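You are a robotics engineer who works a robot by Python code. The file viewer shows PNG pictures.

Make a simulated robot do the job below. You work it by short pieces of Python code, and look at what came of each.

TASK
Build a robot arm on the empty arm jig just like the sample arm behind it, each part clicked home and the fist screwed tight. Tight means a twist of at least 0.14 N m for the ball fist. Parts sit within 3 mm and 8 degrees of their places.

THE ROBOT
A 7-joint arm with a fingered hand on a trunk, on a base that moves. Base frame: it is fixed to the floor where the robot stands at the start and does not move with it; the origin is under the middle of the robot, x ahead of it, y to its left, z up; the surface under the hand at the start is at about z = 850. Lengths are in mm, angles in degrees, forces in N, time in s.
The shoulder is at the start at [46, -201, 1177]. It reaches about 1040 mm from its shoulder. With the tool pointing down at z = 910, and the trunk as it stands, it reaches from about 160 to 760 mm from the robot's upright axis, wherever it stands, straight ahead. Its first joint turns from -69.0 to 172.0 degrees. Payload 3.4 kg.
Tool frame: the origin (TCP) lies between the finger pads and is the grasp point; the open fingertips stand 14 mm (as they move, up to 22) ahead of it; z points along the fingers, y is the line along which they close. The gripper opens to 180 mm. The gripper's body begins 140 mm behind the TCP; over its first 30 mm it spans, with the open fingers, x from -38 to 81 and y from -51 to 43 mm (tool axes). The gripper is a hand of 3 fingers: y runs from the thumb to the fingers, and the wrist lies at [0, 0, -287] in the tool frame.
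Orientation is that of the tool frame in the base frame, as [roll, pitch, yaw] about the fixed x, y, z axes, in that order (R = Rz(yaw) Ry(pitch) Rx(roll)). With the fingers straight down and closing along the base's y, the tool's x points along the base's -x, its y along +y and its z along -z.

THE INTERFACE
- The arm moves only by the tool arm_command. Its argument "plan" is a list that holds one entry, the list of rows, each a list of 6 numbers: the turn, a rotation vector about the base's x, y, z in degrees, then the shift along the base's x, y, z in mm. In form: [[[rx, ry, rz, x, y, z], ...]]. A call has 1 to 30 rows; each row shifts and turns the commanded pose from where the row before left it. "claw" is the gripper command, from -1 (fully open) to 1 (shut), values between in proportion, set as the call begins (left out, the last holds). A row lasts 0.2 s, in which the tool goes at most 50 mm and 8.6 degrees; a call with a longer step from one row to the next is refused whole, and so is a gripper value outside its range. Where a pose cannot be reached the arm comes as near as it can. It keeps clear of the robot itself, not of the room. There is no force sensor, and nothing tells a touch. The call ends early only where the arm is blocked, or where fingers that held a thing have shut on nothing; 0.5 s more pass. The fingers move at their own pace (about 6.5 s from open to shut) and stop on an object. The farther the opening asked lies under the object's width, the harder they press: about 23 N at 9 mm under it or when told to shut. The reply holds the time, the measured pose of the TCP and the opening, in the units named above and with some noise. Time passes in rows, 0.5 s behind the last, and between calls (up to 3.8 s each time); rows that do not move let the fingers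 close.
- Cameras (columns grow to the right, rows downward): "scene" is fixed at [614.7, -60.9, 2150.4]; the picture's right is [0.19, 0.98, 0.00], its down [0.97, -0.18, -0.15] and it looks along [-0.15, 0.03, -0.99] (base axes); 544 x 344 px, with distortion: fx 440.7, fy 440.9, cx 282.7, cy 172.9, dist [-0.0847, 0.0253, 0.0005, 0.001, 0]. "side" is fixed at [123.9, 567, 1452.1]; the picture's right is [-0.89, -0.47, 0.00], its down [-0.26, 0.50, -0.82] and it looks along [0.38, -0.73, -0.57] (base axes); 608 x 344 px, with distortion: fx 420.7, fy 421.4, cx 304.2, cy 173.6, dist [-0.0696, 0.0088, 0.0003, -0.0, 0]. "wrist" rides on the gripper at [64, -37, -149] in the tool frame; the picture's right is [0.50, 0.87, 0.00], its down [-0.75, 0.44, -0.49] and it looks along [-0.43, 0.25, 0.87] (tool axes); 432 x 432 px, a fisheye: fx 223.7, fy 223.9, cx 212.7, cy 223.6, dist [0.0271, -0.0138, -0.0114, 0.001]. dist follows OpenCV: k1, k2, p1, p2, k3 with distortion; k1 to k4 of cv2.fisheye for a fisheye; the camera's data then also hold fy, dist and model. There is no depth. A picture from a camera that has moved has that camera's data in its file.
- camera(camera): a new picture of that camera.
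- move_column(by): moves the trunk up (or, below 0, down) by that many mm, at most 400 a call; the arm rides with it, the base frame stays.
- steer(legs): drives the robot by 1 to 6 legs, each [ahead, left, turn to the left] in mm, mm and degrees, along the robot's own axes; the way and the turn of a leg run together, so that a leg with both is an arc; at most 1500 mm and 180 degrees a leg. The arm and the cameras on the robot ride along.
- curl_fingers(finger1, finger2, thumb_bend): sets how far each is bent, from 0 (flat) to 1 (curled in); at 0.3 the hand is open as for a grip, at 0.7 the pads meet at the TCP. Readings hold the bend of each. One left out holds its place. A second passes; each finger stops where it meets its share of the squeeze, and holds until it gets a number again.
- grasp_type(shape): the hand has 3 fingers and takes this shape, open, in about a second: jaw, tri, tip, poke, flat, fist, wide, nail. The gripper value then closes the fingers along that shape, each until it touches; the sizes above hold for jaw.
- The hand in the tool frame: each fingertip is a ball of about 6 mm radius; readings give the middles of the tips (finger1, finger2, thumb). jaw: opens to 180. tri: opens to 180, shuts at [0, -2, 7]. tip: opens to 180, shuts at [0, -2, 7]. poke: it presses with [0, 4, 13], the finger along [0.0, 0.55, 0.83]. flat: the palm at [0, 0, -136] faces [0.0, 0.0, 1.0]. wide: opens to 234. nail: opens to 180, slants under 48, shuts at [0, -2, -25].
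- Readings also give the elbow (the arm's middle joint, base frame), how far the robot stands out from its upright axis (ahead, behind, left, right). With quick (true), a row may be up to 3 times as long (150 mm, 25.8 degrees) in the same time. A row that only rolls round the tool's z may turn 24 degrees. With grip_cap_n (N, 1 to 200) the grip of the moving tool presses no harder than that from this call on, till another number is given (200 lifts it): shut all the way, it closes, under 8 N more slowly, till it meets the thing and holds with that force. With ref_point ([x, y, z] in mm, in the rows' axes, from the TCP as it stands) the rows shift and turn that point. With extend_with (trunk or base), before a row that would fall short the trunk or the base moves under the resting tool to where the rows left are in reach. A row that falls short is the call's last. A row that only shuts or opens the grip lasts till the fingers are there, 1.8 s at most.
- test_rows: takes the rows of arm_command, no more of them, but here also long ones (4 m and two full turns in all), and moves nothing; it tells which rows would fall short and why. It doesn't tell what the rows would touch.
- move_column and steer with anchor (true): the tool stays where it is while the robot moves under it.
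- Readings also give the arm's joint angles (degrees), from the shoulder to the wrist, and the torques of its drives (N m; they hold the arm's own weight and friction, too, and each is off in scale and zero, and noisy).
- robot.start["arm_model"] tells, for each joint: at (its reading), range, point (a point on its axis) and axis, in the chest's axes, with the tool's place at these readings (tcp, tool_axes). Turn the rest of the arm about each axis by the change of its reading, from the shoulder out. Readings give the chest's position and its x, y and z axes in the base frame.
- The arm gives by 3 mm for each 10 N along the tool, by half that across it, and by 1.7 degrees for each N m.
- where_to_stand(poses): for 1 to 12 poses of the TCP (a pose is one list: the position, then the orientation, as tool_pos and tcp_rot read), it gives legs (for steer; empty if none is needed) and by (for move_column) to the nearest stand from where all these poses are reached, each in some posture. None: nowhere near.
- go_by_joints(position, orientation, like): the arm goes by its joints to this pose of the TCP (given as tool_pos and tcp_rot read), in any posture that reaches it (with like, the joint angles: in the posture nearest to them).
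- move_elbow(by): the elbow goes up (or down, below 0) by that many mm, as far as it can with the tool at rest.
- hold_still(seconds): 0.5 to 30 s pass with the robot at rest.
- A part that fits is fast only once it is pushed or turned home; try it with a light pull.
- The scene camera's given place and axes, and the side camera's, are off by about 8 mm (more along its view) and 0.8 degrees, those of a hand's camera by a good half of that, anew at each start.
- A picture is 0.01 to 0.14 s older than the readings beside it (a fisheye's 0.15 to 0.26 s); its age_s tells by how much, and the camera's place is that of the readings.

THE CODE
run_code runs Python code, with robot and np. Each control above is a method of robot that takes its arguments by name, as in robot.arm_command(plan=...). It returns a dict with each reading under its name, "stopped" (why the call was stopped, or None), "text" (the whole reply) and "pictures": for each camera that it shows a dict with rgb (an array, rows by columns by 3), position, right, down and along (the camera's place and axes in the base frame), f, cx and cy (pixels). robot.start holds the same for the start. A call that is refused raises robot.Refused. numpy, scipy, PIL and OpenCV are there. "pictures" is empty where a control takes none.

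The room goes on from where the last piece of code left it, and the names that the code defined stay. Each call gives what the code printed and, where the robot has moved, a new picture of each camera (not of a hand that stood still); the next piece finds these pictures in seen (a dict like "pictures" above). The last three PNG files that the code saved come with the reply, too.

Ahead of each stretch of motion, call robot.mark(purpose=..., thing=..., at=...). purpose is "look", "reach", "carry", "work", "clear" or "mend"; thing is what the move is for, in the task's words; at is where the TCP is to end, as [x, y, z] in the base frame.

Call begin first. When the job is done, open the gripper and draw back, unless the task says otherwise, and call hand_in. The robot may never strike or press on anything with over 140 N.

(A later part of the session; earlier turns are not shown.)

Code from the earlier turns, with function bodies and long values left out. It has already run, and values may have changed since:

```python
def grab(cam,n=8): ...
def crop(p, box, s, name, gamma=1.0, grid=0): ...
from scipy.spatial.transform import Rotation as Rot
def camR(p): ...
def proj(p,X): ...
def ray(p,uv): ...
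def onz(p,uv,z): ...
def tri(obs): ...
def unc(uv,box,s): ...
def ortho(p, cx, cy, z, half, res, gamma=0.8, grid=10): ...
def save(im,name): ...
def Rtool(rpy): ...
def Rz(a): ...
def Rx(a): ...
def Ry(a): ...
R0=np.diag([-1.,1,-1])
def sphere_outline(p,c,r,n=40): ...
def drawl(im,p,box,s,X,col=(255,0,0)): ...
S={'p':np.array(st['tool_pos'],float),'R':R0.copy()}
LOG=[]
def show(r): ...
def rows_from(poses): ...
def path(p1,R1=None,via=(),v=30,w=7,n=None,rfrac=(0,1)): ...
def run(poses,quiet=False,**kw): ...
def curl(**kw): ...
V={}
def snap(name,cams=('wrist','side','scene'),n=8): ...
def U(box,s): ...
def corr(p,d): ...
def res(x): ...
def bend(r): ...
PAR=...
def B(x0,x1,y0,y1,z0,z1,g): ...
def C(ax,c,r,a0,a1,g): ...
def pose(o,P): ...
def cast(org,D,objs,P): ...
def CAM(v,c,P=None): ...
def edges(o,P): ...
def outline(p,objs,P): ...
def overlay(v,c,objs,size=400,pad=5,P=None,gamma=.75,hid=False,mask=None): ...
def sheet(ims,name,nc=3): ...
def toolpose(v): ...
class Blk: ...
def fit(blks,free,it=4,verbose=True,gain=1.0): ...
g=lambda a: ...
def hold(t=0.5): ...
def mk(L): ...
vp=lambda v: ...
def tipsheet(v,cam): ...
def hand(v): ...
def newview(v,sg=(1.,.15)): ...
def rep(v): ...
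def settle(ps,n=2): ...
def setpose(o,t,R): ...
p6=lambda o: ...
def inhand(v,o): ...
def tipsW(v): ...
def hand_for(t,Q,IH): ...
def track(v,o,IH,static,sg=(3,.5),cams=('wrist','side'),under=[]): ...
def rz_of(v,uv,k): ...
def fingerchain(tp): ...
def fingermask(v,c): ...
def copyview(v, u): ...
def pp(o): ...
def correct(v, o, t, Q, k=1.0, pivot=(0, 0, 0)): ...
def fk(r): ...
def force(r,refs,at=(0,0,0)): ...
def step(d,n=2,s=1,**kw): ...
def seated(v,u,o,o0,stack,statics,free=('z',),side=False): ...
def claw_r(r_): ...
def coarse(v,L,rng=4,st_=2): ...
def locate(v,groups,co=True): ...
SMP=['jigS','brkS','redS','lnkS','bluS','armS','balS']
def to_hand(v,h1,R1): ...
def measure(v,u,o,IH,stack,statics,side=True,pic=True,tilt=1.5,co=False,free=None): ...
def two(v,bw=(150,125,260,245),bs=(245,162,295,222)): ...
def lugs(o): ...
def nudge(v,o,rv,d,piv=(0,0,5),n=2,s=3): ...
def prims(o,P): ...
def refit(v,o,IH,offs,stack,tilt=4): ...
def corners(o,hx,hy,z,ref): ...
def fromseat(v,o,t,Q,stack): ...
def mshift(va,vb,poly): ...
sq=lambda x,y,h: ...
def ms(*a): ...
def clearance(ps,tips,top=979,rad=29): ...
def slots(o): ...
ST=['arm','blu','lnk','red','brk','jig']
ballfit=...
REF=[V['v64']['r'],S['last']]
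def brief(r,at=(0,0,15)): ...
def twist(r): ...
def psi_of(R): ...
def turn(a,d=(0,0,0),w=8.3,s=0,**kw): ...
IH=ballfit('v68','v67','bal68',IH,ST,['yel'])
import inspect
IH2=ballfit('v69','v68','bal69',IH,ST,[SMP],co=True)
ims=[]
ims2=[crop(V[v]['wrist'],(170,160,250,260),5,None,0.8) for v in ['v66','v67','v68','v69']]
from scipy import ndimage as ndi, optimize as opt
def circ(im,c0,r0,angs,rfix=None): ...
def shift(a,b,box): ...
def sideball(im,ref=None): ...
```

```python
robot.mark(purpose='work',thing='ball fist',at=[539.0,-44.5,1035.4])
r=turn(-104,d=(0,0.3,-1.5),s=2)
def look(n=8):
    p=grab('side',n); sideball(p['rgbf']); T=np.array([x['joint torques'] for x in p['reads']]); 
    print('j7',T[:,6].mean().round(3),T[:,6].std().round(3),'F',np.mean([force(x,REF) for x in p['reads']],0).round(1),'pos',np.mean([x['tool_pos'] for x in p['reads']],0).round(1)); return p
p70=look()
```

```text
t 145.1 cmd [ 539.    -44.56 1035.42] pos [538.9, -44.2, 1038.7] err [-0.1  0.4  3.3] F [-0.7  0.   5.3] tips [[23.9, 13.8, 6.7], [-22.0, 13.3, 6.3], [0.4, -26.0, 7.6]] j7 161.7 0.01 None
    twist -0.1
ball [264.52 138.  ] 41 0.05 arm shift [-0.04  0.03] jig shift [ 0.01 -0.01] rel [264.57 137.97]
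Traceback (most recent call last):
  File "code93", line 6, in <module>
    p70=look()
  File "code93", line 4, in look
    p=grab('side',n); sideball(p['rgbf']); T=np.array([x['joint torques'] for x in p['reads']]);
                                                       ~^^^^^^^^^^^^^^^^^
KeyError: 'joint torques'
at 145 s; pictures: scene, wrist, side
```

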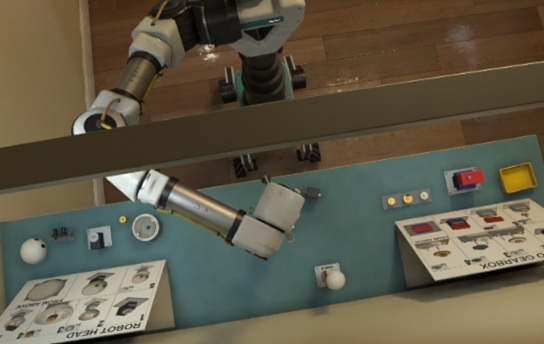

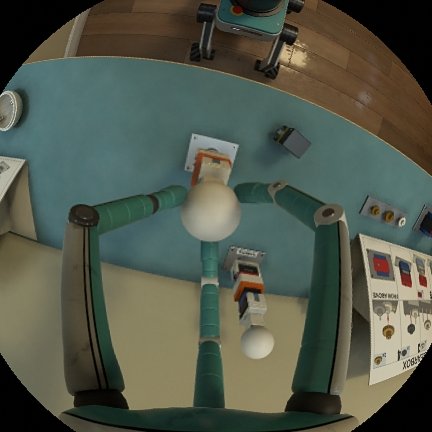

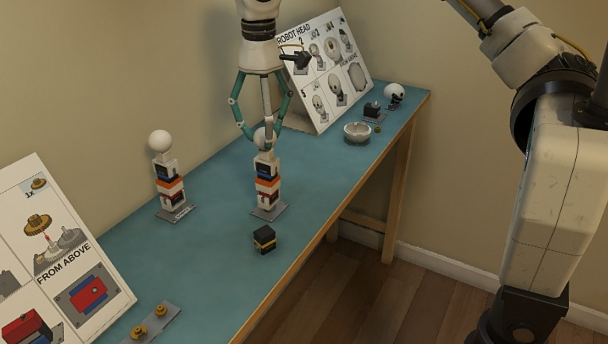

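```python
def look(n=8):
    p=grab('side',n); sideball(p['rgbf']); return p
IH=ballfit('v70','v69','bal70',IH2,ST,['yel',SMP],co=True)
print(psi_of(S['R'])); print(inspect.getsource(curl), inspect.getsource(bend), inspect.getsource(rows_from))
for v in ['v64','v65','v66','v67','v68','v69','v70']: rep(v)
```

```text
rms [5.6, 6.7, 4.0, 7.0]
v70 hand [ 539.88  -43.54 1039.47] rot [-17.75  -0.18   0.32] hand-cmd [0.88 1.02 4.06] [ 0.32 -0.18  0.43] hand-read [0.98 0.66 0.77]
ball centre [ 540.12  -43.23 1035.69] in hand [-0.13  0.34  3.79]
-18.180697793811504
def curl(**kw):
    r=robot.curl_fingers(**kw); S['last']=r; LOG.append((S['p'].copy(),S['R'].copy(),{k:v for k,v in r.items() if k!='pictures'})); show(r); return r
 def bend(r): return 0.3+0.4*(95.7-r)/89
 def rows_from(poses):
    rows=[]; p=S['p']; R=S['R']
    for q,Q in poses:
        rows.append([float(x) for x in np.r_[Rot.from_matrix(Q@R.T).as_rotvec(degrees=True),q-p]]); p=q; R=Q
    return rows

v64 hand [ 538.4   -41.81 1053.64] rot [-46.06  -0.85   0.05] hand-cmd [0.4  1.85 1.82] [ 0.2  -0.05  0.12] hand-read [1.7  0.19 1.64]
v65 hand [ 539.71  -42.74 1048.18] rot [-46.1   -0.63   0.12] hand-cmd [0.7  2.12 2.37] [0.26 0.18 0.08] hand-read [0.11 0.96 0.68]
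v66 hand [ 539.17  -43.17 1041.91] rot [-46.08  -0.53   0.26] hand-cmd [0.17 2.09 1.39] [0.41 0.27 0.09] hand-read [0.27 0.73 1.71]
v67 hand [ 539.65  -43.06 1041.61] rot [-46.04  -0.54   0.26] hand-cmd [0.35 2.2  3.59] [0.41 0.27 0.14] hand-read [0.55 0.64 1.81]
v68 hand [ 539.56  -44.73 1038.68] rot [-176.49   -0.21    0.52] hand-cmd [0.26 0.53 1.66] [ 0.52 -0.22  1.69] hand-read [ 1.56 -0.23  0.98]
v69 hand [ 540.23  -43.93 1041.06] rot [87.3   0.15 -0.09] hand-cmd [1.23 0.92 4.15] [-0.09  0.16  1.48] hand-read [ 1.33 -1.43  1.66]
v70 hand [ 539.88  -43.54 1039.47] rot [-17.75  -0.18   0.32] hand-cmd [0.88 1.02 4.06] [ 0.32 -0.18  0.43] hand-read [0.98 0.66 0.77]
at 145 s; pictures: b.png
```

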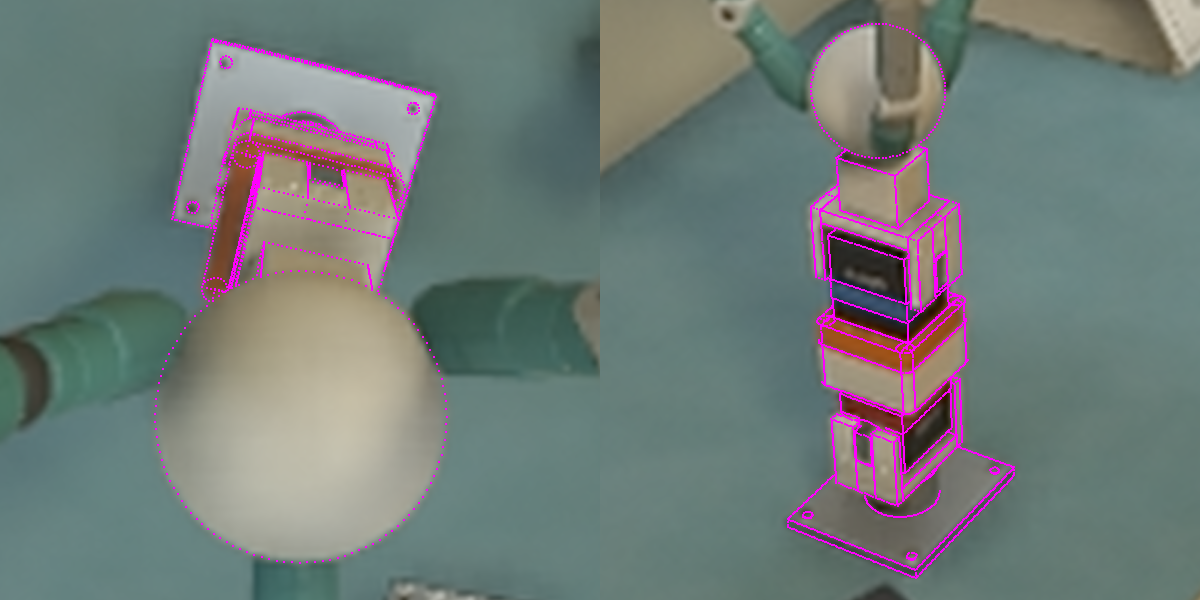

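```python
def rewind(a=328,d=(0,0,0),ro=33):
    p=S['p']+np.array(d,float); ps0=psi_of(S['R']); n=int(np.ceil(a/23.6))
    ps=[(p,S['R'])]*3+[(p,Rz(ps0+a*(i+1)/n)@R0) for i in range(n)]
    r=run(ps,quiet=True,claw=claw_r(ro)); brief(r); return r
robot.mark(purpose='reach',thing='ball fist',at=[539.3,-45.1,1037.4])
r=rewind(328,(0.3,-0.5,2.0))
print(r['text'])
```

```text
t 149.1 cmd [ 539.3   -45.06 1037.42] pos [539.2, -45.4, 1038.3] err [-0.1 -0.3  0.9] F [-0.1  0.6 -0.4] tips [[28.9, 16.6, 7.0], [-29.2, 16.7, 7.0], [-0.6, -33.0, 7.2]] j7 -160.2 -0.08 None
time_s: 149.1
tool_pos: [539.2, -45.4, 1038.3]
tcp_rot: [179.7, -0.1, 129.8]
finger_gap: 54.6
shape: jaw
bend: [0.58, 0.58, 0.58]
fingertips: [[28.9, 16.6, 7.0], [-29.2, 16.7, 7.0], [-0.6, -33.0, 7.2]]
joint angles: [107.6, 29.1, -86.2, 87.4, -79.4, 100.2, -160.2]
joint torques: [23.0, -1.63, 10.26, -3.2, 0.47, -0.08, -0.08]
elbow: [389.0, -361.8, 1261.4]
joints allow a turn about the tool's z of: [340.0, -10.0]
trunk travel left (down, up): [-284.0, 258.0]
robot x, y, heading: [-0.9, 2.1, 0.2]
stands out: [647.0, 256.0, 239.0, 438.0]
chest position: [29.4, -3.7, 1179.0]
chest axes: [[0.9961, 0.0003, -0.0881], [0.0, 1.0, 0.0032], [0.0881, -0.0032, 0.9961]]
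at 149 s; pictures: scene, wrist, side
```

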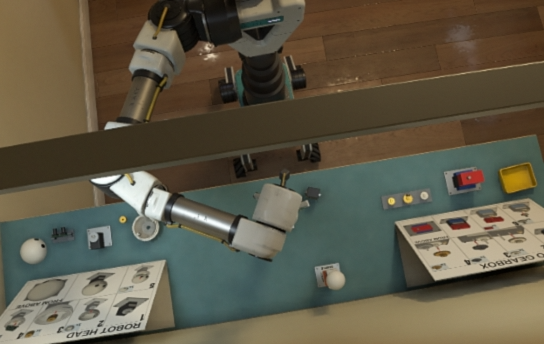

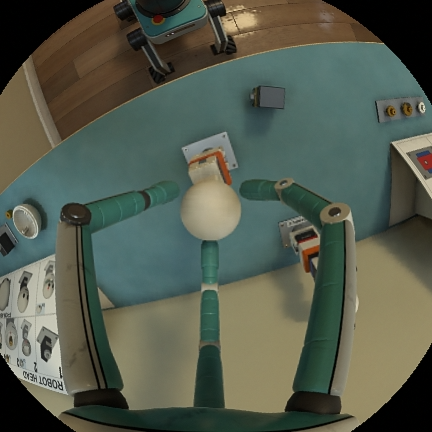

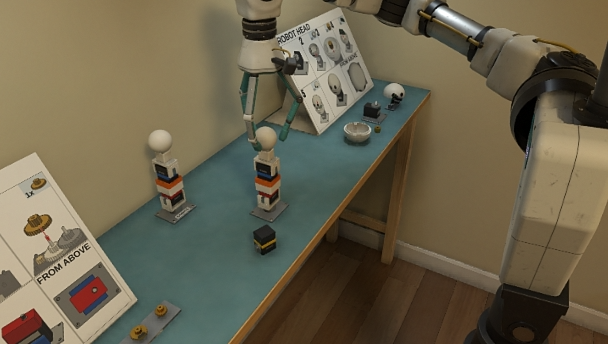

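```python
IH=ballfit('v71','v70','bal71',IH,ST,['yel'],co=True); sideball(V['v71']['side']['rgbf'])
```

```text
rms [8.5, 4.1, 6.6]
v71 hand [ 541.11  -43.81 1039.61] rot [-50.84  -0.08   0.61] hand-cmd [1.81 1.25 2.2 ] [ 0.61 -0.08 -0.66] hand-read [1.91 1.59 1.31]
ball centre [ 540.7   -43.45 1035.52] in hand [ 0.5  -0.12  4.1 ]
ball [264.71 137.88] 51 0.1 arm shift [-0.   -0.08] jig shift [0.01 0.01] rel [264.71 137.95]
at 149 s; pictures: b.png
```

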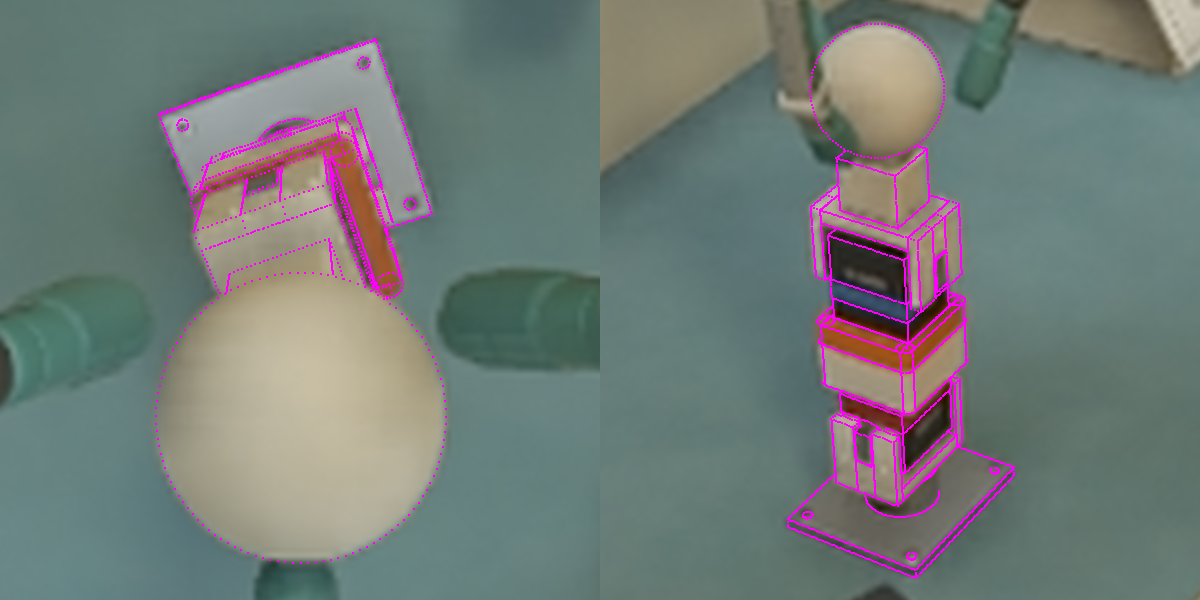

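```python
REF2=[S['last']]
robot.mark(purpose='work',thing='ball fist',at=[539.0,-44.8,1035.0])
r=step((-0.3,0.2,-0.3),n=1,s=2,claw=1,grip_cap_n=8); print('twist',twist(r))
r=turn(-150,d=(0,0,-2.0),s=1)
p=look()
```

```text
t 150.6 cmd [ 539.    -44.86 1037.12] pos [538.0, -44.7, 1036.2] err [-1.   0.2 -0.9] F [ 0.   0.3 -1.3] tips [[23.9, 14.2, 7.0], [-20.7, 12.3, 7.6], [0.0, -26.1, 7.0]] j7 -159.9 0.02 None
twist 0.034567771218580866
t 154.9 cmd [ 539.    -44.86 1035.12] pos [538.3, -43.8, 1036.4] err [-0.7  1.1  1.3] F [-3.6  1.5  0.9] tips [[22.7, 14.5, 5.9], [-22.2, 11.8, 6.5], [0.0, -26.1, 7.0]] j7 -12.0 0.05 None
    twist 1.5
ball [264.55 137.84] 47 0.11 arm shift [-0.02 -0.04] jig shift [0.01 0.01] rel [264.57 137.88]
at 155 s; pictures: scene, wrist, side
```

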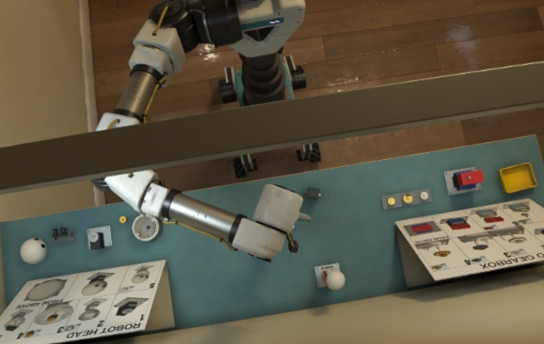

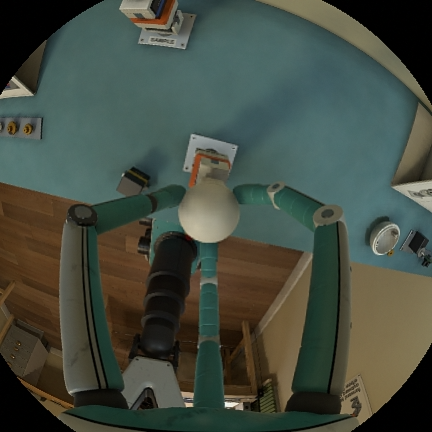

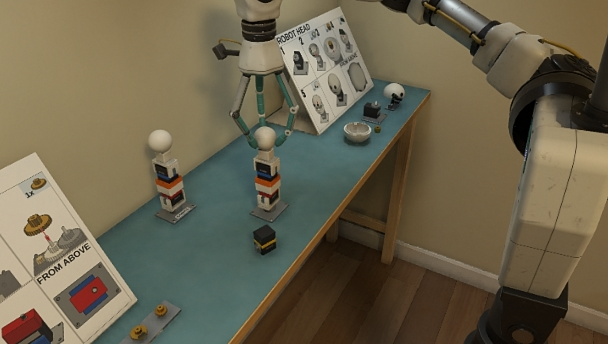

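```python
def spin(a,d=(0,0,0),w=16,s=1,**kw):
    ps0=psi_of(S['R']); p=S['p']+np.array(d,float); a1=np.sign(a)*8
    n=int(np.ceil(abs(a-2*a1)/w)); A=[a1]+[a1+(a-2*a1)*(i+1)/n for i in range(n)]+[a]
    r=run(settle([(p,Rz(ps0+x)@R0) for x in A],s),quiet=True,**kw); brief(r); print('    twist %.1f'%twist(r)); return r
r=spin(-178,(0,0,-0.9))
p=look()
```

```text
t 158.2 cmd [ 539.    -44.86 1034.22] pos [538.6, -43.7, 1036.0] err [-0.4  1.2  1.8] F [ 0.5  1.  -0.5] tips [[22.6, 13.7, 6.7], [-21.6, 12.8, 8.0], [-0.3, -26.5, 6.6]] j7 161.6 -0.03 None
    twist -0.0
ball [265.13 138.34] 43 0.06 arm shift [ 0.07 -0.03] jig shift [0.01 0.01] rel [265.06 138.37]
at 158 s; pictures: scene, wrist, side
```

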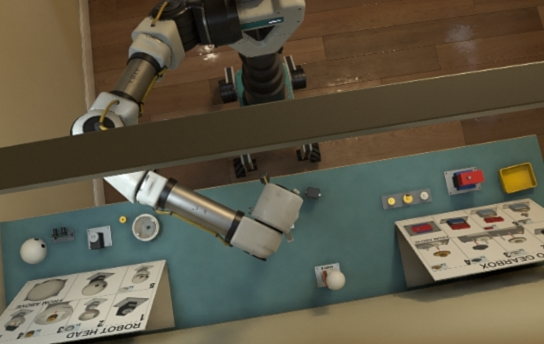

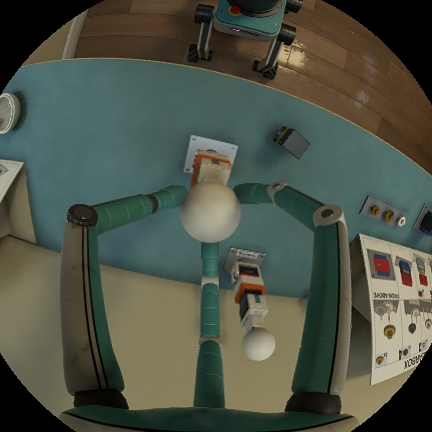

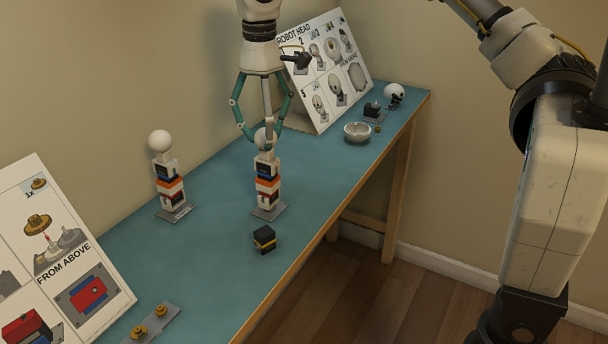

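```python
robot.mark(purpose='reach',thing='ball fist',at=[538.8,-44.6,1035.2])
r=rewind(328,(-0.2,0.25,1.0)); REF2.append(r)
IH=ballfit('v72','v71','bal72',IH,ST,['yel'],co=True); sideball(V['v72']['side']['rgbf'])
```

```text
t 162.1 cmd [ 538.8   -44.61 1035.22] pos [539.0, -44.1, 1036.4] err [0.2 0.5 1.2] F [ 0.2  0.2 -1. ] tips [[29.8, 15.9, 6.6], [-28.8, 17.1, 6.5], [0.1, -32.8, 6.6]] j7 -160.4 0.0 None
rms [6.7, 3.6, 6.7]
v72 hand [ 540.35  -43.57 1038.11] rot [-51.92   0.36   0.51] hand-cmd [1.55 1.04 2.9 ] [ 0.5   0.37 -1.74] hand-read [1.35 0.53 1.71]
ball centre [ 540.73  -43.25 1035.  ] in hand [-0.01  0.5   3.11]
ball [264.79 138.26] 53 0.1 arm shift [0.01 0.01] jig shift [0.01 0.01] rel [264.78 138.26]
at 162 s; pictures: scene, wrist, side, b.png
```

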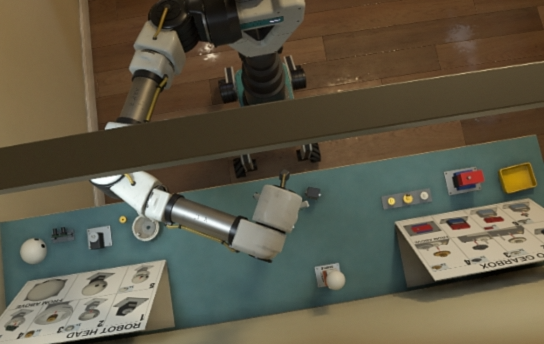

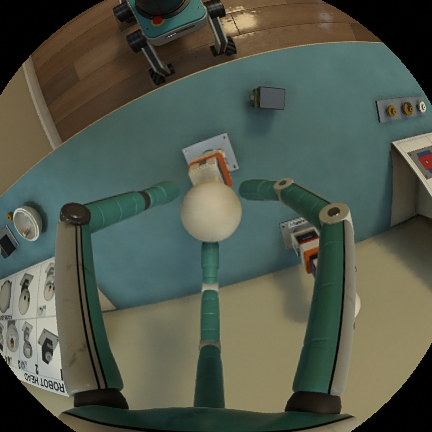

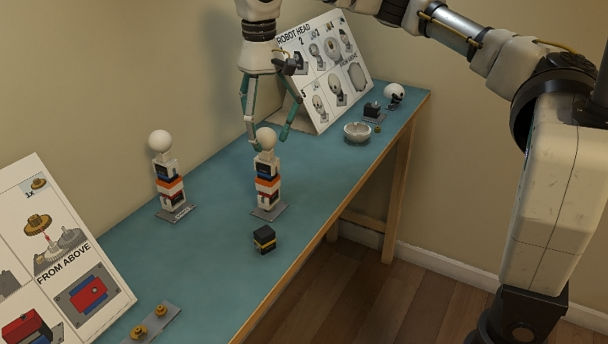

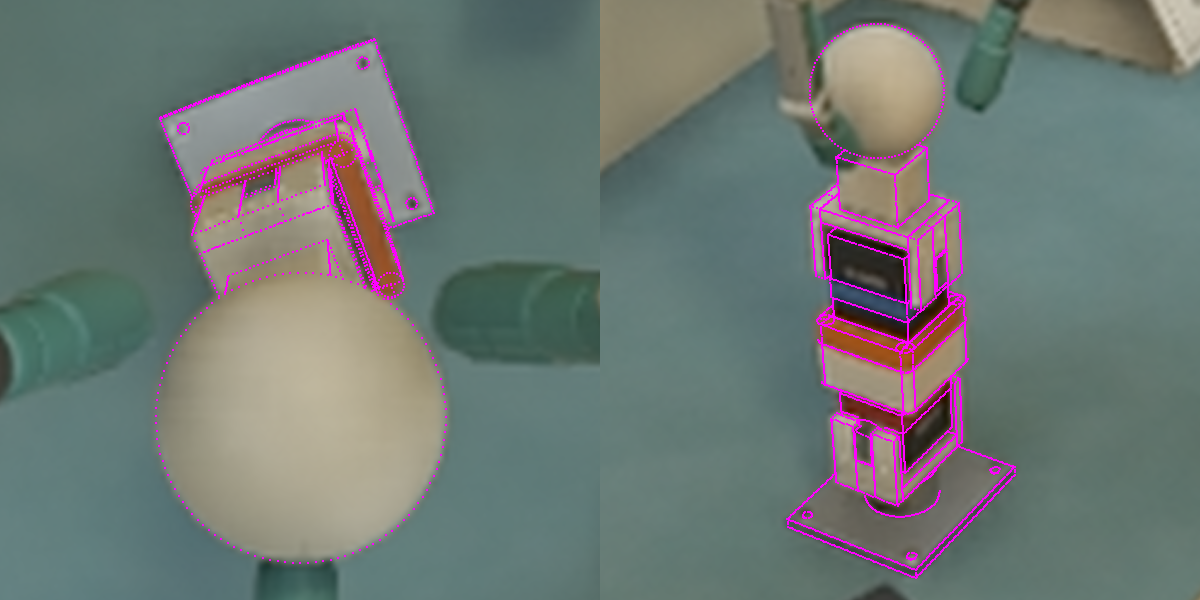

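```python
robot.mark(purpose='work',thing='ball fist',at=[538.8,-44.6,1033.6])
r=step((0,0,0),n=1,s=1,claw=1,grip_cap_n=8); print('twist',twist(r))
r=spin(-164,(0,0,-1.2))
p=look()
```

```text
t 163.4 cmd [ 538.8   -44.61 1035.22] pos [538.8, -43.8, 1036.2] err [-0.   0.8  1. ] F [-0.   0.2 -1. ] tips [[24.0, 14.3, 7.0], [-22.3, 13.5, 7.0], [-0.2, -25.7, 7.1]] j7 -160.2 0.07 None
twist -0.2566288065031503
t 166.3 cmd [ 538.8   -44.61 1034.02] pos [537.5, -43.9, 1036.3] err [-1.3  0.7  2.3] F [-0.9  2.3  0.7] tips [[23.0, 13.1, 7.2], [-22.2, 12.4, 6.9], [-0.2, -25.7, 7.1]] j7 2.3 -0.01 None
    twist 0.0
ball [264.86 138.27] 48 0.1 arm shift [-0.01 -0.22] jig shift [0.01 0.01] rel [264.87 138.48]
at 166 s; pictures: scene, wrist, side
```

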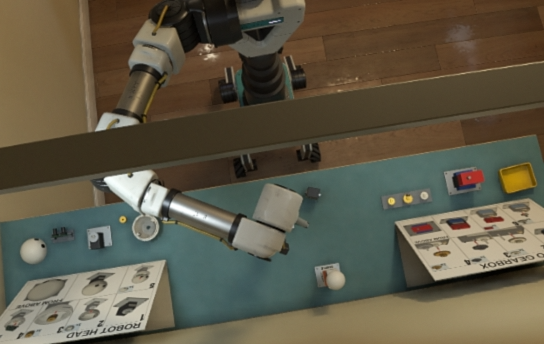

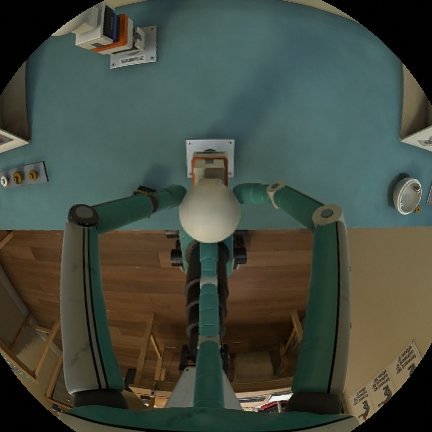

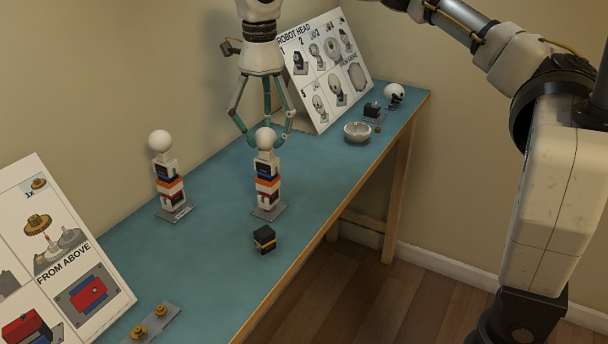

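```python
r=spin(-164,(0,0,-0.6))
p=look()
```

```text
t 169.2 cmd [ 538.8   -44.61 1033.42] pos [539.8, -44.7, 1035.6] err [ 1.  -0.1  2.2] F [ 0.9  1.7 -0.3] tips [[23.3, 13.8, 6.9], [-21.7, 13.3, 6.9], [-0.1, -24.9, 5.0]] j7 162.1 0.09 None
    twist -0.3
ball [265.27 138.55] 44 0.09 arm shift [ 0.08 -0.09] jig shift [0.02 0.01] rel [265.19 138.64]
at 169 s; pictures: scene, wrist, side
```

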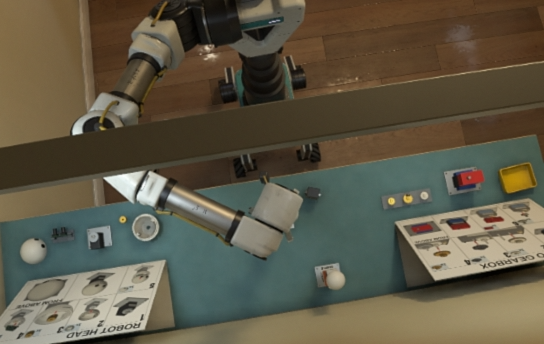

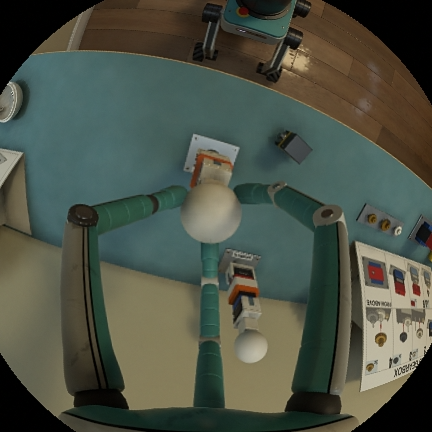

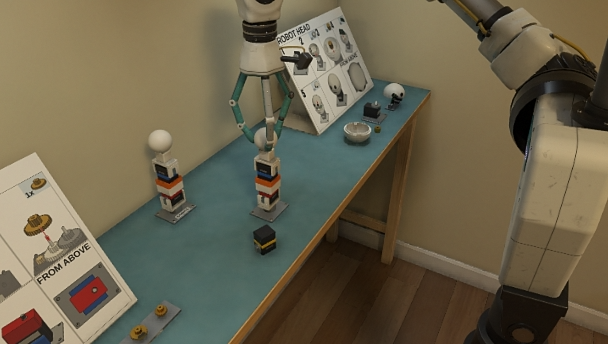

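```python
robot.mark(purpose='reach',thing='ball fist',at=[538.8,-44.2,1034.2])
r=rewind(328,(0,0.4,0.8)); REF2.append(r)
IH=ballfit('v73','v72','bal73',IH,ST,['yel'],co=True); sideball(V['v73']['side']['rgbf'])
```

```text
t 174.0 cmd [ 538.8   -44.21 1034.22] pos [538.0, -43.9, 1034.7] err [-0.8  0.3  0.5] F [-0.1  0.4 -0.4] tips [[27.7, 16.3, 7.8], [-28.9, 16.7, 6.6], [0.5, -33.3, 7.2]] j7 -159.9 -0.09 None
rms [6.6, 3.6, 6.6]
v73 hand [ 540.24  -42.94 1036.39] rot [-52.82   0.2    0.53] hand-cmd [1.44 1.27 2.18] [ 0.53  0.21 -2.64] hand-read [2.24 0.96 1.69]
ball centre [ 540.54  -43.39 1033.82] in hand [-0.56 -0.03  2.56]
ball [264.78 138.62] 54 0.15 arm shift [ 0.   -0.07] jig shift [0.01 0.01] rel [264.78 138.69]
at 174 s; pictures: scene, wrist, side, b.png
```

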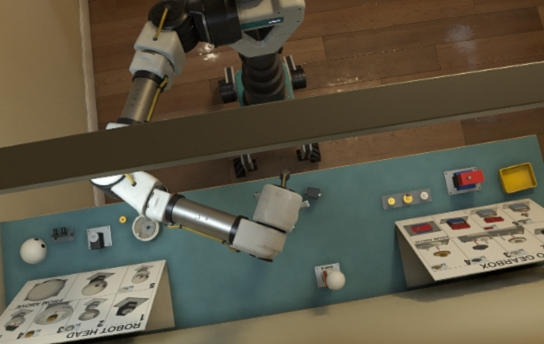

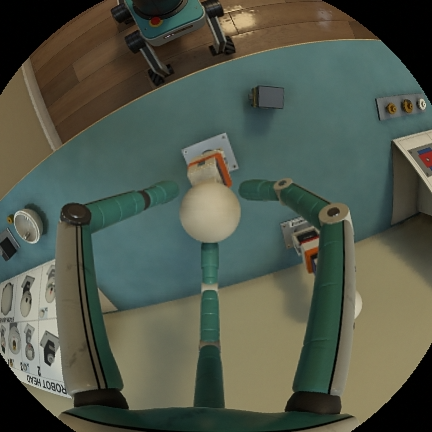

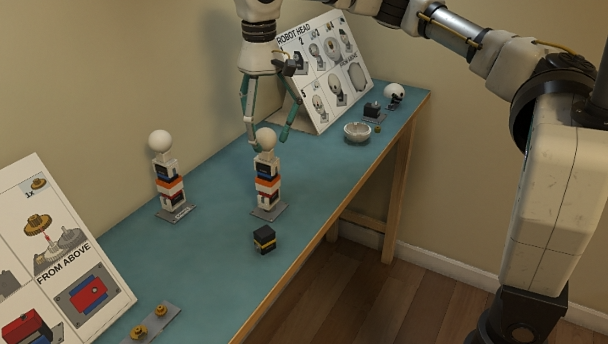

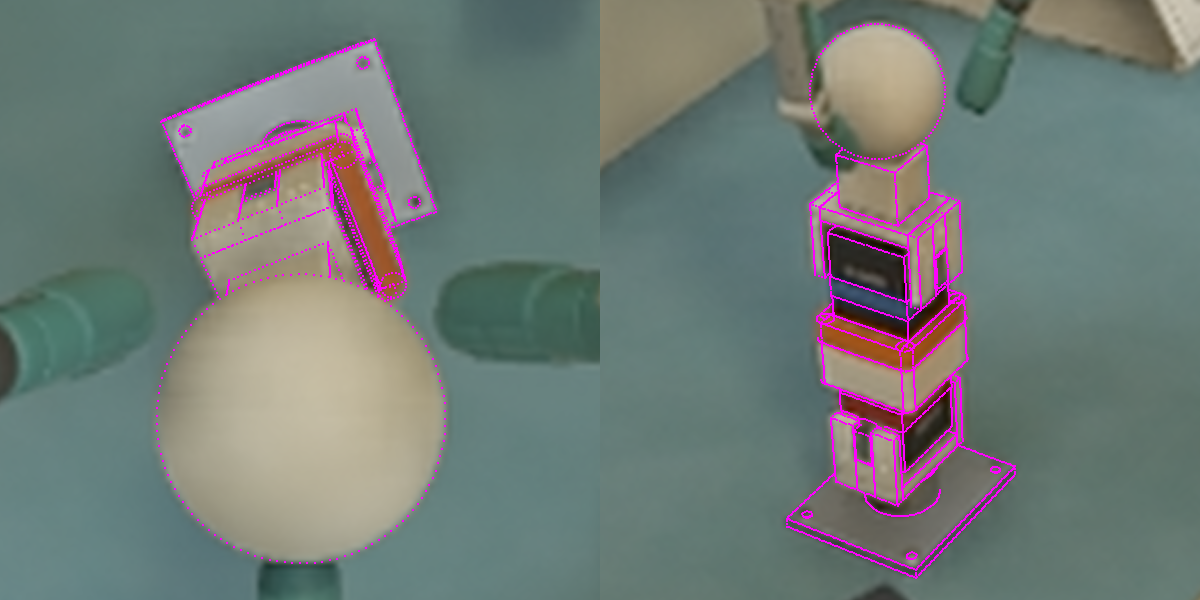

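```python
robot.mark(purpose='work',thing='ball fist',at=[538.9,-44.4,1033.2])
r=step((0.1,-0.2,0.2),n=1,s=1,claw=1,grip_cap_n=8); print('twist',twist(r))
r=spin(-164,(0,0,-1.0))
p=look()
```

```text
t 175.9 cmd [ 538.9   -44.41 1034.42] pos [538.2, -45.1, 1034.9] err [-0.7 -0.7  0.5] F [ 0.8  0.2 -4.1] tips [[24.3, 13.9, 6.6], [-22.3, 13.5, 7.5], [-0.1, -25.8, 7.4]] j7 -160.2 0.05 None
twist -0.5406717861725218
t 178.8 cmd [ 538.9   -44.41 1033.42] pos [539.4, -43.8, 1034.2] err [0.5 0.6 0.8] F [-0.9  2.1 -3.7] tips [[23.6, 13.6, 7.1], [-22.2, 12.2, 7.0], [-0.1, -25.8, 7.4]] j7 2.2 0.0 None
    twist 0.3
ball [264.81 138.63] 51 0.15 arm shift [-0.04 -0.26] jig shift [0.01 0.01] rel [264.84 138.88]
at 179 s; pictures: scene, wrist, side
```

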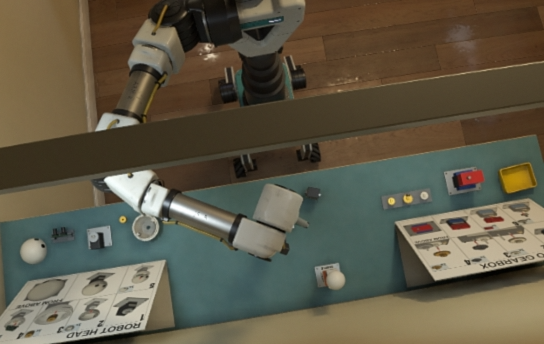

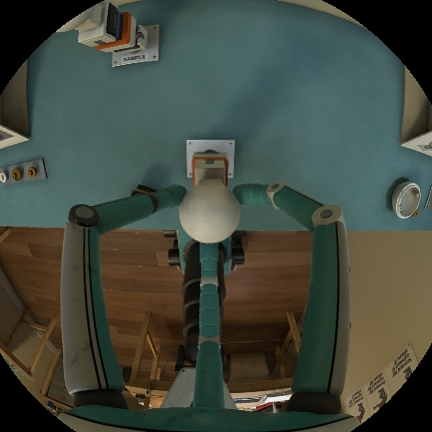

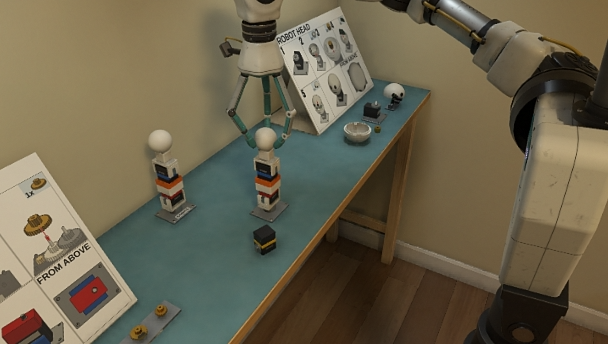

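```python
robot.mark(purpose='work',thing='ball fist',at=[538.9,-44.0,1031.2])
r=spin(-90,(0,0.4,-2.2))
p=look()
```

```text
t 180.6 cmd [ 538.9   -44.01 1031.22] pos [538.4, -43.3, 1033.6] err [-0.5  0.7  2.4] F [-0.3  1.   0.8] tips [[23.6, 13.6, 7.1], [-21.6, 14.0, 6.3], [0.2, -24.2, 5.2]] j7 90.5 0.08 None
    twist -0.9
ball [265.16 138.98] 51 0.07 arm shift [ 0.13 -0.17] jig shift [0.01 0.01] rel [265.03 139.15]
at 181 s; pictures: scene, wrist, side
```

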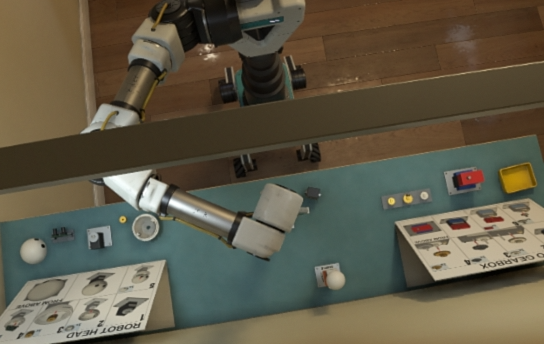

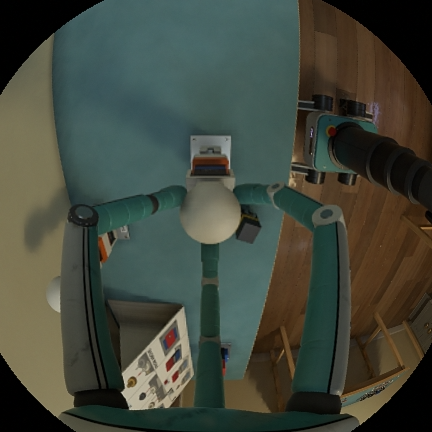

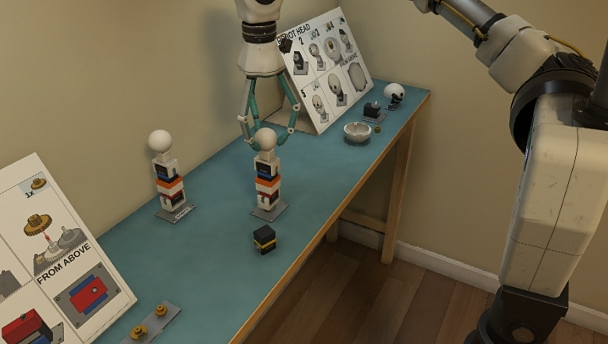

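```python
r=spin(-74,(0,0,-0.4),w=12)
p=look()
```

```text
t 182.4 cmd [ 538.9   -44.01 1030.82] pos [538.3, -44.0, 1033.7] err [-0.6  0.   2.9] F [-0.6  0.8  0.5] tips [[23.6, 13.6, 7.1], [-21.6, 14.0, 6.3], [0.2, -24.2, 5.2]] j7 161.8 0.09 None
    twist -0.9
ball [264.96 139.04] 42 0.13 arm shift [-0.   -0.01] jig shift [-0.    0.02] rel [264.96 139.05]
at 182 s; pictures: scene, wrist, side
```

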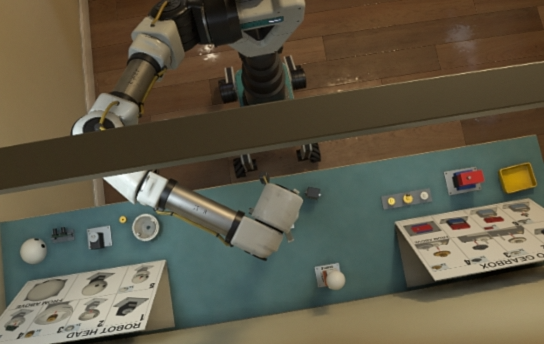

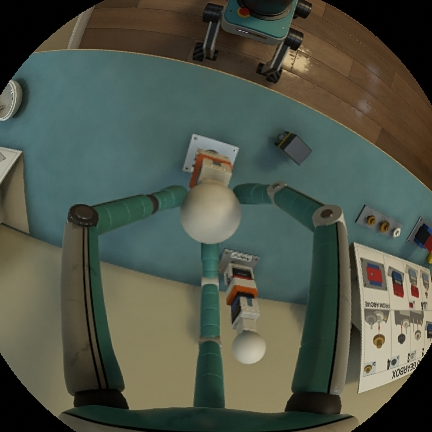

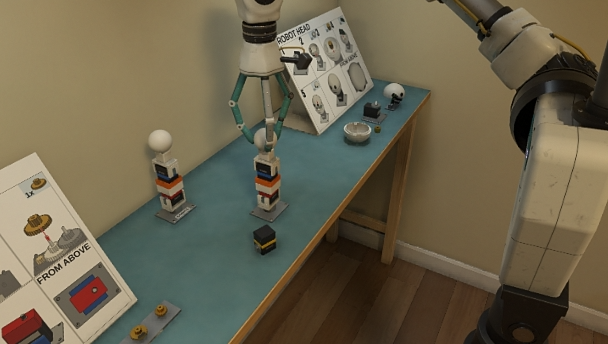

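```python
robot.mark(purpose='reach',thing='ball fist',at=[538.7,-44.1,1032.4])
r=rewind(328,(-0.2,-0.1,1.6)); REF2.append(r)
IH=ballfit('v74','v73','bal74',IH,ST,['yel'],co=True); sideball(V['v74']['side']['rgbf'])
```

```text
t 187.0 cmd [ 538.7   -44.11 1032.42] pos [537.7, -45.1, 1033.0] err [-1.  -1.   0.6] F [-0.6 -0.2  0.1] tips [[28.6, 17.0, 7.1], [-28.7, 16.4, 7.0], [0.0, -33.7, 8.6]] j7 -159.8 -0.04 None
rms [7.2, 3.6, 6.5]
v74 hand [ 538.62  -43.16 1034.89] rot [-50.84   0.08   0.32] hand-cmd [-0.08  0.95  2.47] [ 0.32  0.08 -0.66] hand-read [0.92 1.94 1.89]
ball centre [ 539.72  -43.08 1032.61] in hand [-0.65  0.9   2.28]
ball [264.78 139.09] 54 0.09 arm shift [-0.   -0.06] jig shift [0.01 0.01] rel [264.79 139.15]
at 187 s; pictures: scene, wrist, side, b.png
```

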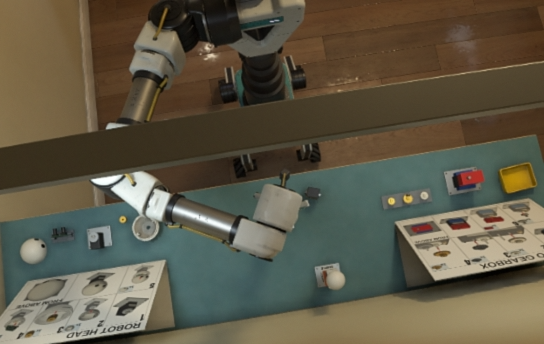

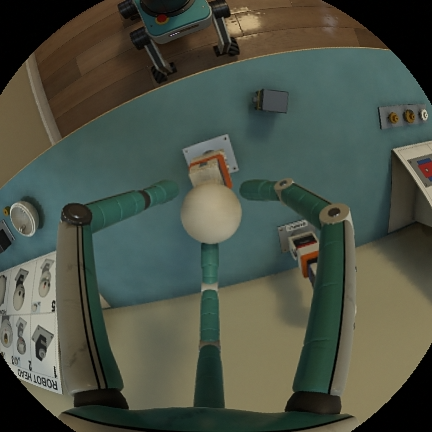

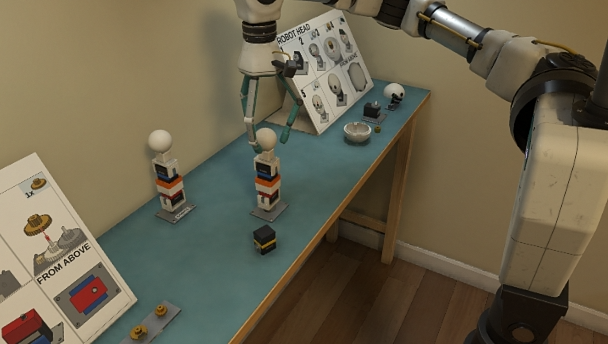

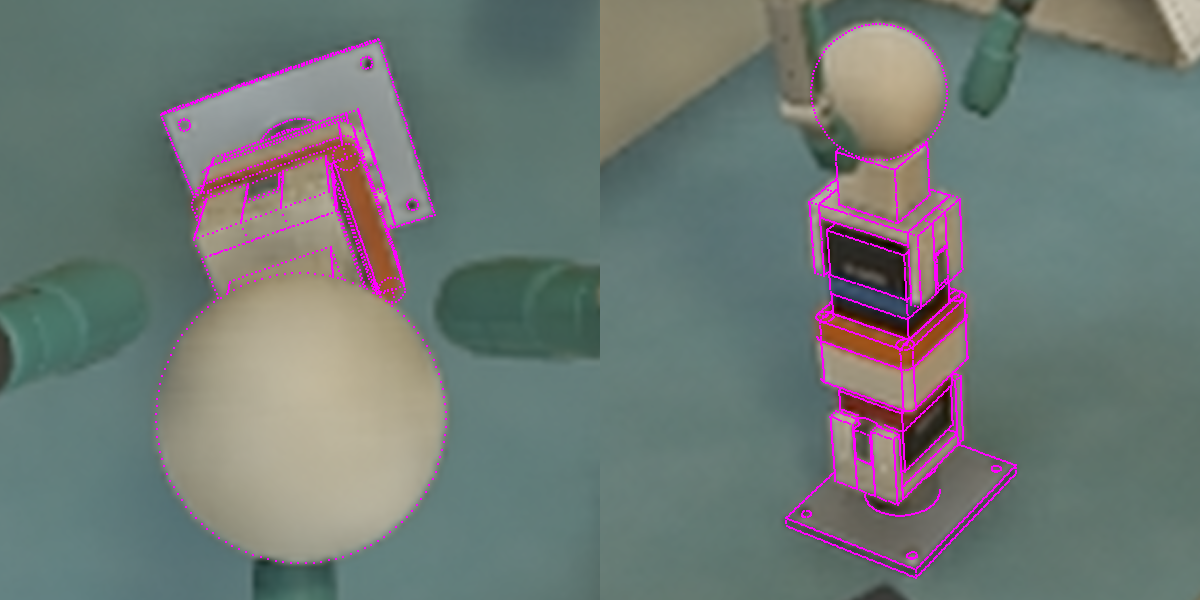

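```python
robot.mark(purpose='work',thing='ball fist',at=[539.0,-44.0,1030.8])
r=step((0.4,0.1,-0.2),n=1,s=1,claw=1,grip_cap_n=11); print('twist',twist(r))
r=turn(-41,d=(-0.1,0,-1.4),s=0)
for k in range(3):
    if r['joint torques'][6]>0.13 or twist(r)<-1.8: break
    r=turn(-33,d=(-0.1,0,-0.1),s=0)
p=look()
```

```text
t 188.6 cmd [ 539.1   -44.01 1032.22] pos [538.2, -44.2, 1031.2] err [-0.9 -0.2 -1. ] F [-1.3 -0.9 -3.1] tips [[24.0, 13.3, 8.0], [-22.6, 13.4, 6.7], [0.4, -24.0, 5.9]] j7 -159.8 0.06 None
twist -0.28530390410493567
t 190.1 cmd [ 539.    -44.01 1030.82] pos [538.1, -44.1, 1030.9] err [-0.9 -0.1  0.1] F [-3.6 -0.4 -1.2] tips [[24.0, 13.3, 8.0], [-22.2, 11.7, 7.8], [0.4, -24.0, 5.9]] j7 -119.4 0.1 None
    twist 0.7
t 191.3 cmd [ 538.9   -44.01 1030.72] pos [537.2, -44.6, 1032.2] err [-1.7 -0.6  1.5] F [-4.   0.7 -1. ] tips [[24.0, 13.3, 8.0], [-21.3, 13.0, 6.9], [0.4, -24.0, 5.9]] j7 -86.3 0.03 None
    twist -0.5
t 192.6 cmd [ 538.8   -44.01 1030.62] pos [537.9, -43.7, 1032.5] err [-0.9  0.3  1.9] F [-3.7  2.5 -3.3] tips [[24.0, 13.3, 8.0], [-21.3, 13.0, 6.9], [0.4, -24.0, 5.9]] j7 -54.3 0.1 None
    twist -0.5
t 193.9 cmd [ 538.7   -44.01 1030.52] pos [538.3, -42.4, 1030.0] err [-0.4  1.6 -0.5] F [-1.4  2.7 -2.1] tips [[24.4, 11.1, 7.2], [-20.2, 16.0, 6.9], [0.4, -24.0, 5.9]] j7 -21.9 0.39 None
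    twist -4.5
ball [264.91 139.04] 55 0.09 arm shift [-0.03 -0.23] jig shift [0.01 0.01] rel [264.93 139.27]
at 194 s; pictures: scene, wrist, side
```

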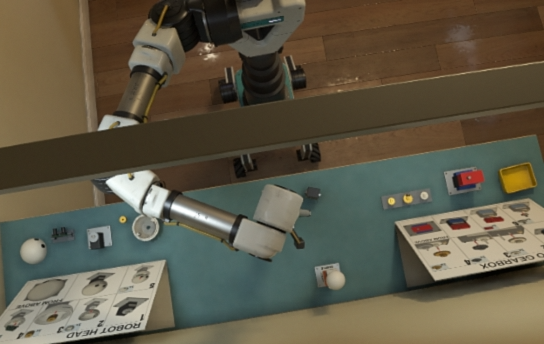

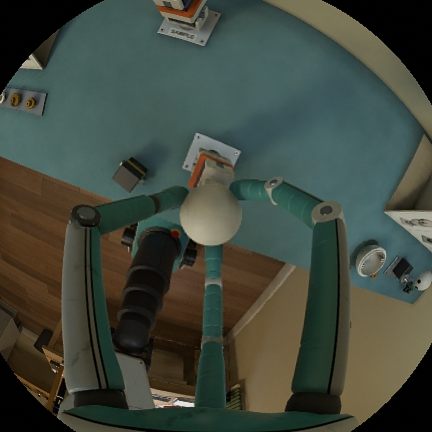

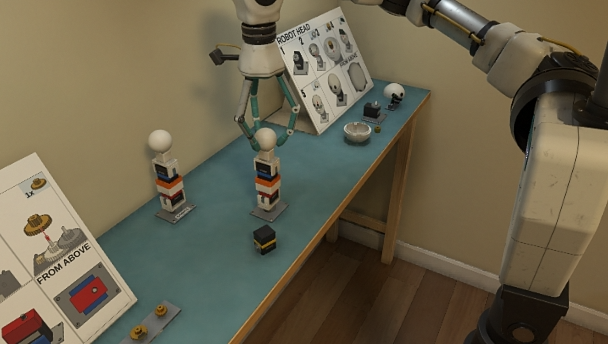

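```python
T=[]
for k in range(2):
    r=hold(0.5); T.append(r['joint torques'][6]); print(twist(r))
print('j7 torque',T)
IH=ballfit('v75','v74','bal75',IH,ST,['yel'],co=True); sideball(V['v75']['side']['rgbf'])
print(SMP); print([ (o,pose(o,PAR)[0].round(1), Rot.from_matrix(pose(o,PAR)[1]).as_euler('zyx',degrees=True).round(1)) for o in ST+SMP])
```

```text
t 194.4 stop None pos [538.2, -42.4, 1029.9] rot [-179.6, 0.5, -9.4] err [-0.5  1.6 -0.6] rerr [0.48 0.42 0.78]
   gap 39.4 bend [0.62, 0.62, 0.62] tips [[23.4, 11.7, 7.1], [-20.6, 14.2, 6.6], [0.4, -24.0, 5.9]]
   q [112.8, 29.3, -94.7, 87.9, -74.4, 94.6, -22.0] tau [23.7, 1.43, 11.0, -4.69, 0.05, 0.1, 0.28] elbow [379.5, -365.0, 1282.2] base [-0.9, 2.1, 0.2]
-2.414568373328413
t 194.9 stop None pos [538.3, -42.8, 1029.8] rot [-179.8, 0.3, -9.3] err [-0.4  1.2 -0.7] rerr [0.25 0.26 0.88]
   gap 40.0 bend [0.62, 0.62, 0.61] tips [[21.2, 11.5, 6.8], [-20.9, 13.1, 6.1], [-0.7, -25.7, 6.5]]
   q [112.8, 29.3, -94.7, 87.9, -74.4, 94.6, -22.1] tau [23.69, 0.59, 10.97, -4.65, 0.07, 0.12, 0.36] elbow [382.1, -363.6, 1282.6] base [-0.9, 2.1, 0.2]
-1.7196026678663603
j7 torque [0.28, 0.36]
rms [5.1, 5.3, 7.4]
v75 hand [ 540.83  -43.05 1032.16] rot [170.49   0.19   0.09] hand-cmd [2.12 0.95 1.64] [0.09 0.19 0.68] hand-read [ 2.53 -0.25  2.36]
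ball centre [ 541.43  -42.73 1035.01] in hand [ 0.54 -0.43 -2.86]
ball [264.84 139.1 ] 55 0.12 arm shift [-0.05 -0.17] jig shift [0.01 0.01] rel [264.89 139.26]
['jigS', 'brkS', 'redS', 'lnkS', 'bluS', 'armS', 'balS']
[('arm', array([540. , -43. , 958.6]), array([89.1,  0. , -0. ])), ('blu', array([539.9, -43.2, 933.4]), array([-91.,   0.,  -0.])), ('lnk', array([539.8, -43.1, 915.8]), array([88.6,  0. , -0. ])), ('red', array([539.8, -43.1, 883.2]), array([-1.8,  0. , -0. ])), ('brk', array([539.9, -43. , 872. ]), array([-1.8,  0. , -0. ])), ('jig', array([539.7, -43.1, 852.6]), array([-1.7,  0. , -0. ])), ('jigS', array([721.1,  60.6, 852.3]), array([-1.7,  0. , -0. ])), ('brkS', array([722. ,  60.5, 872.1]), array([-1.7,  0. , -0. ])), ('redS', array([721.9,  60. , 883.8]), array([-1.7,  0. , -0. ])), ('lnkS', array([722. ,  60.3, 915.3]), array([88.3,  0. , -0. ])), ('bluS', array([721.6,  60.4, 933.4]), array([88.3,  0. , -0. ])), ('armS', array([721.8,  60.5, 958.7]), array([88.3,  0. , -0. ])), ('balS', array([ 722.6,   60.5, 1012.8]), array([-1.7,  0. , -0. ]))]
at 195 s; pictures: scene, wrist, side, b.png
```

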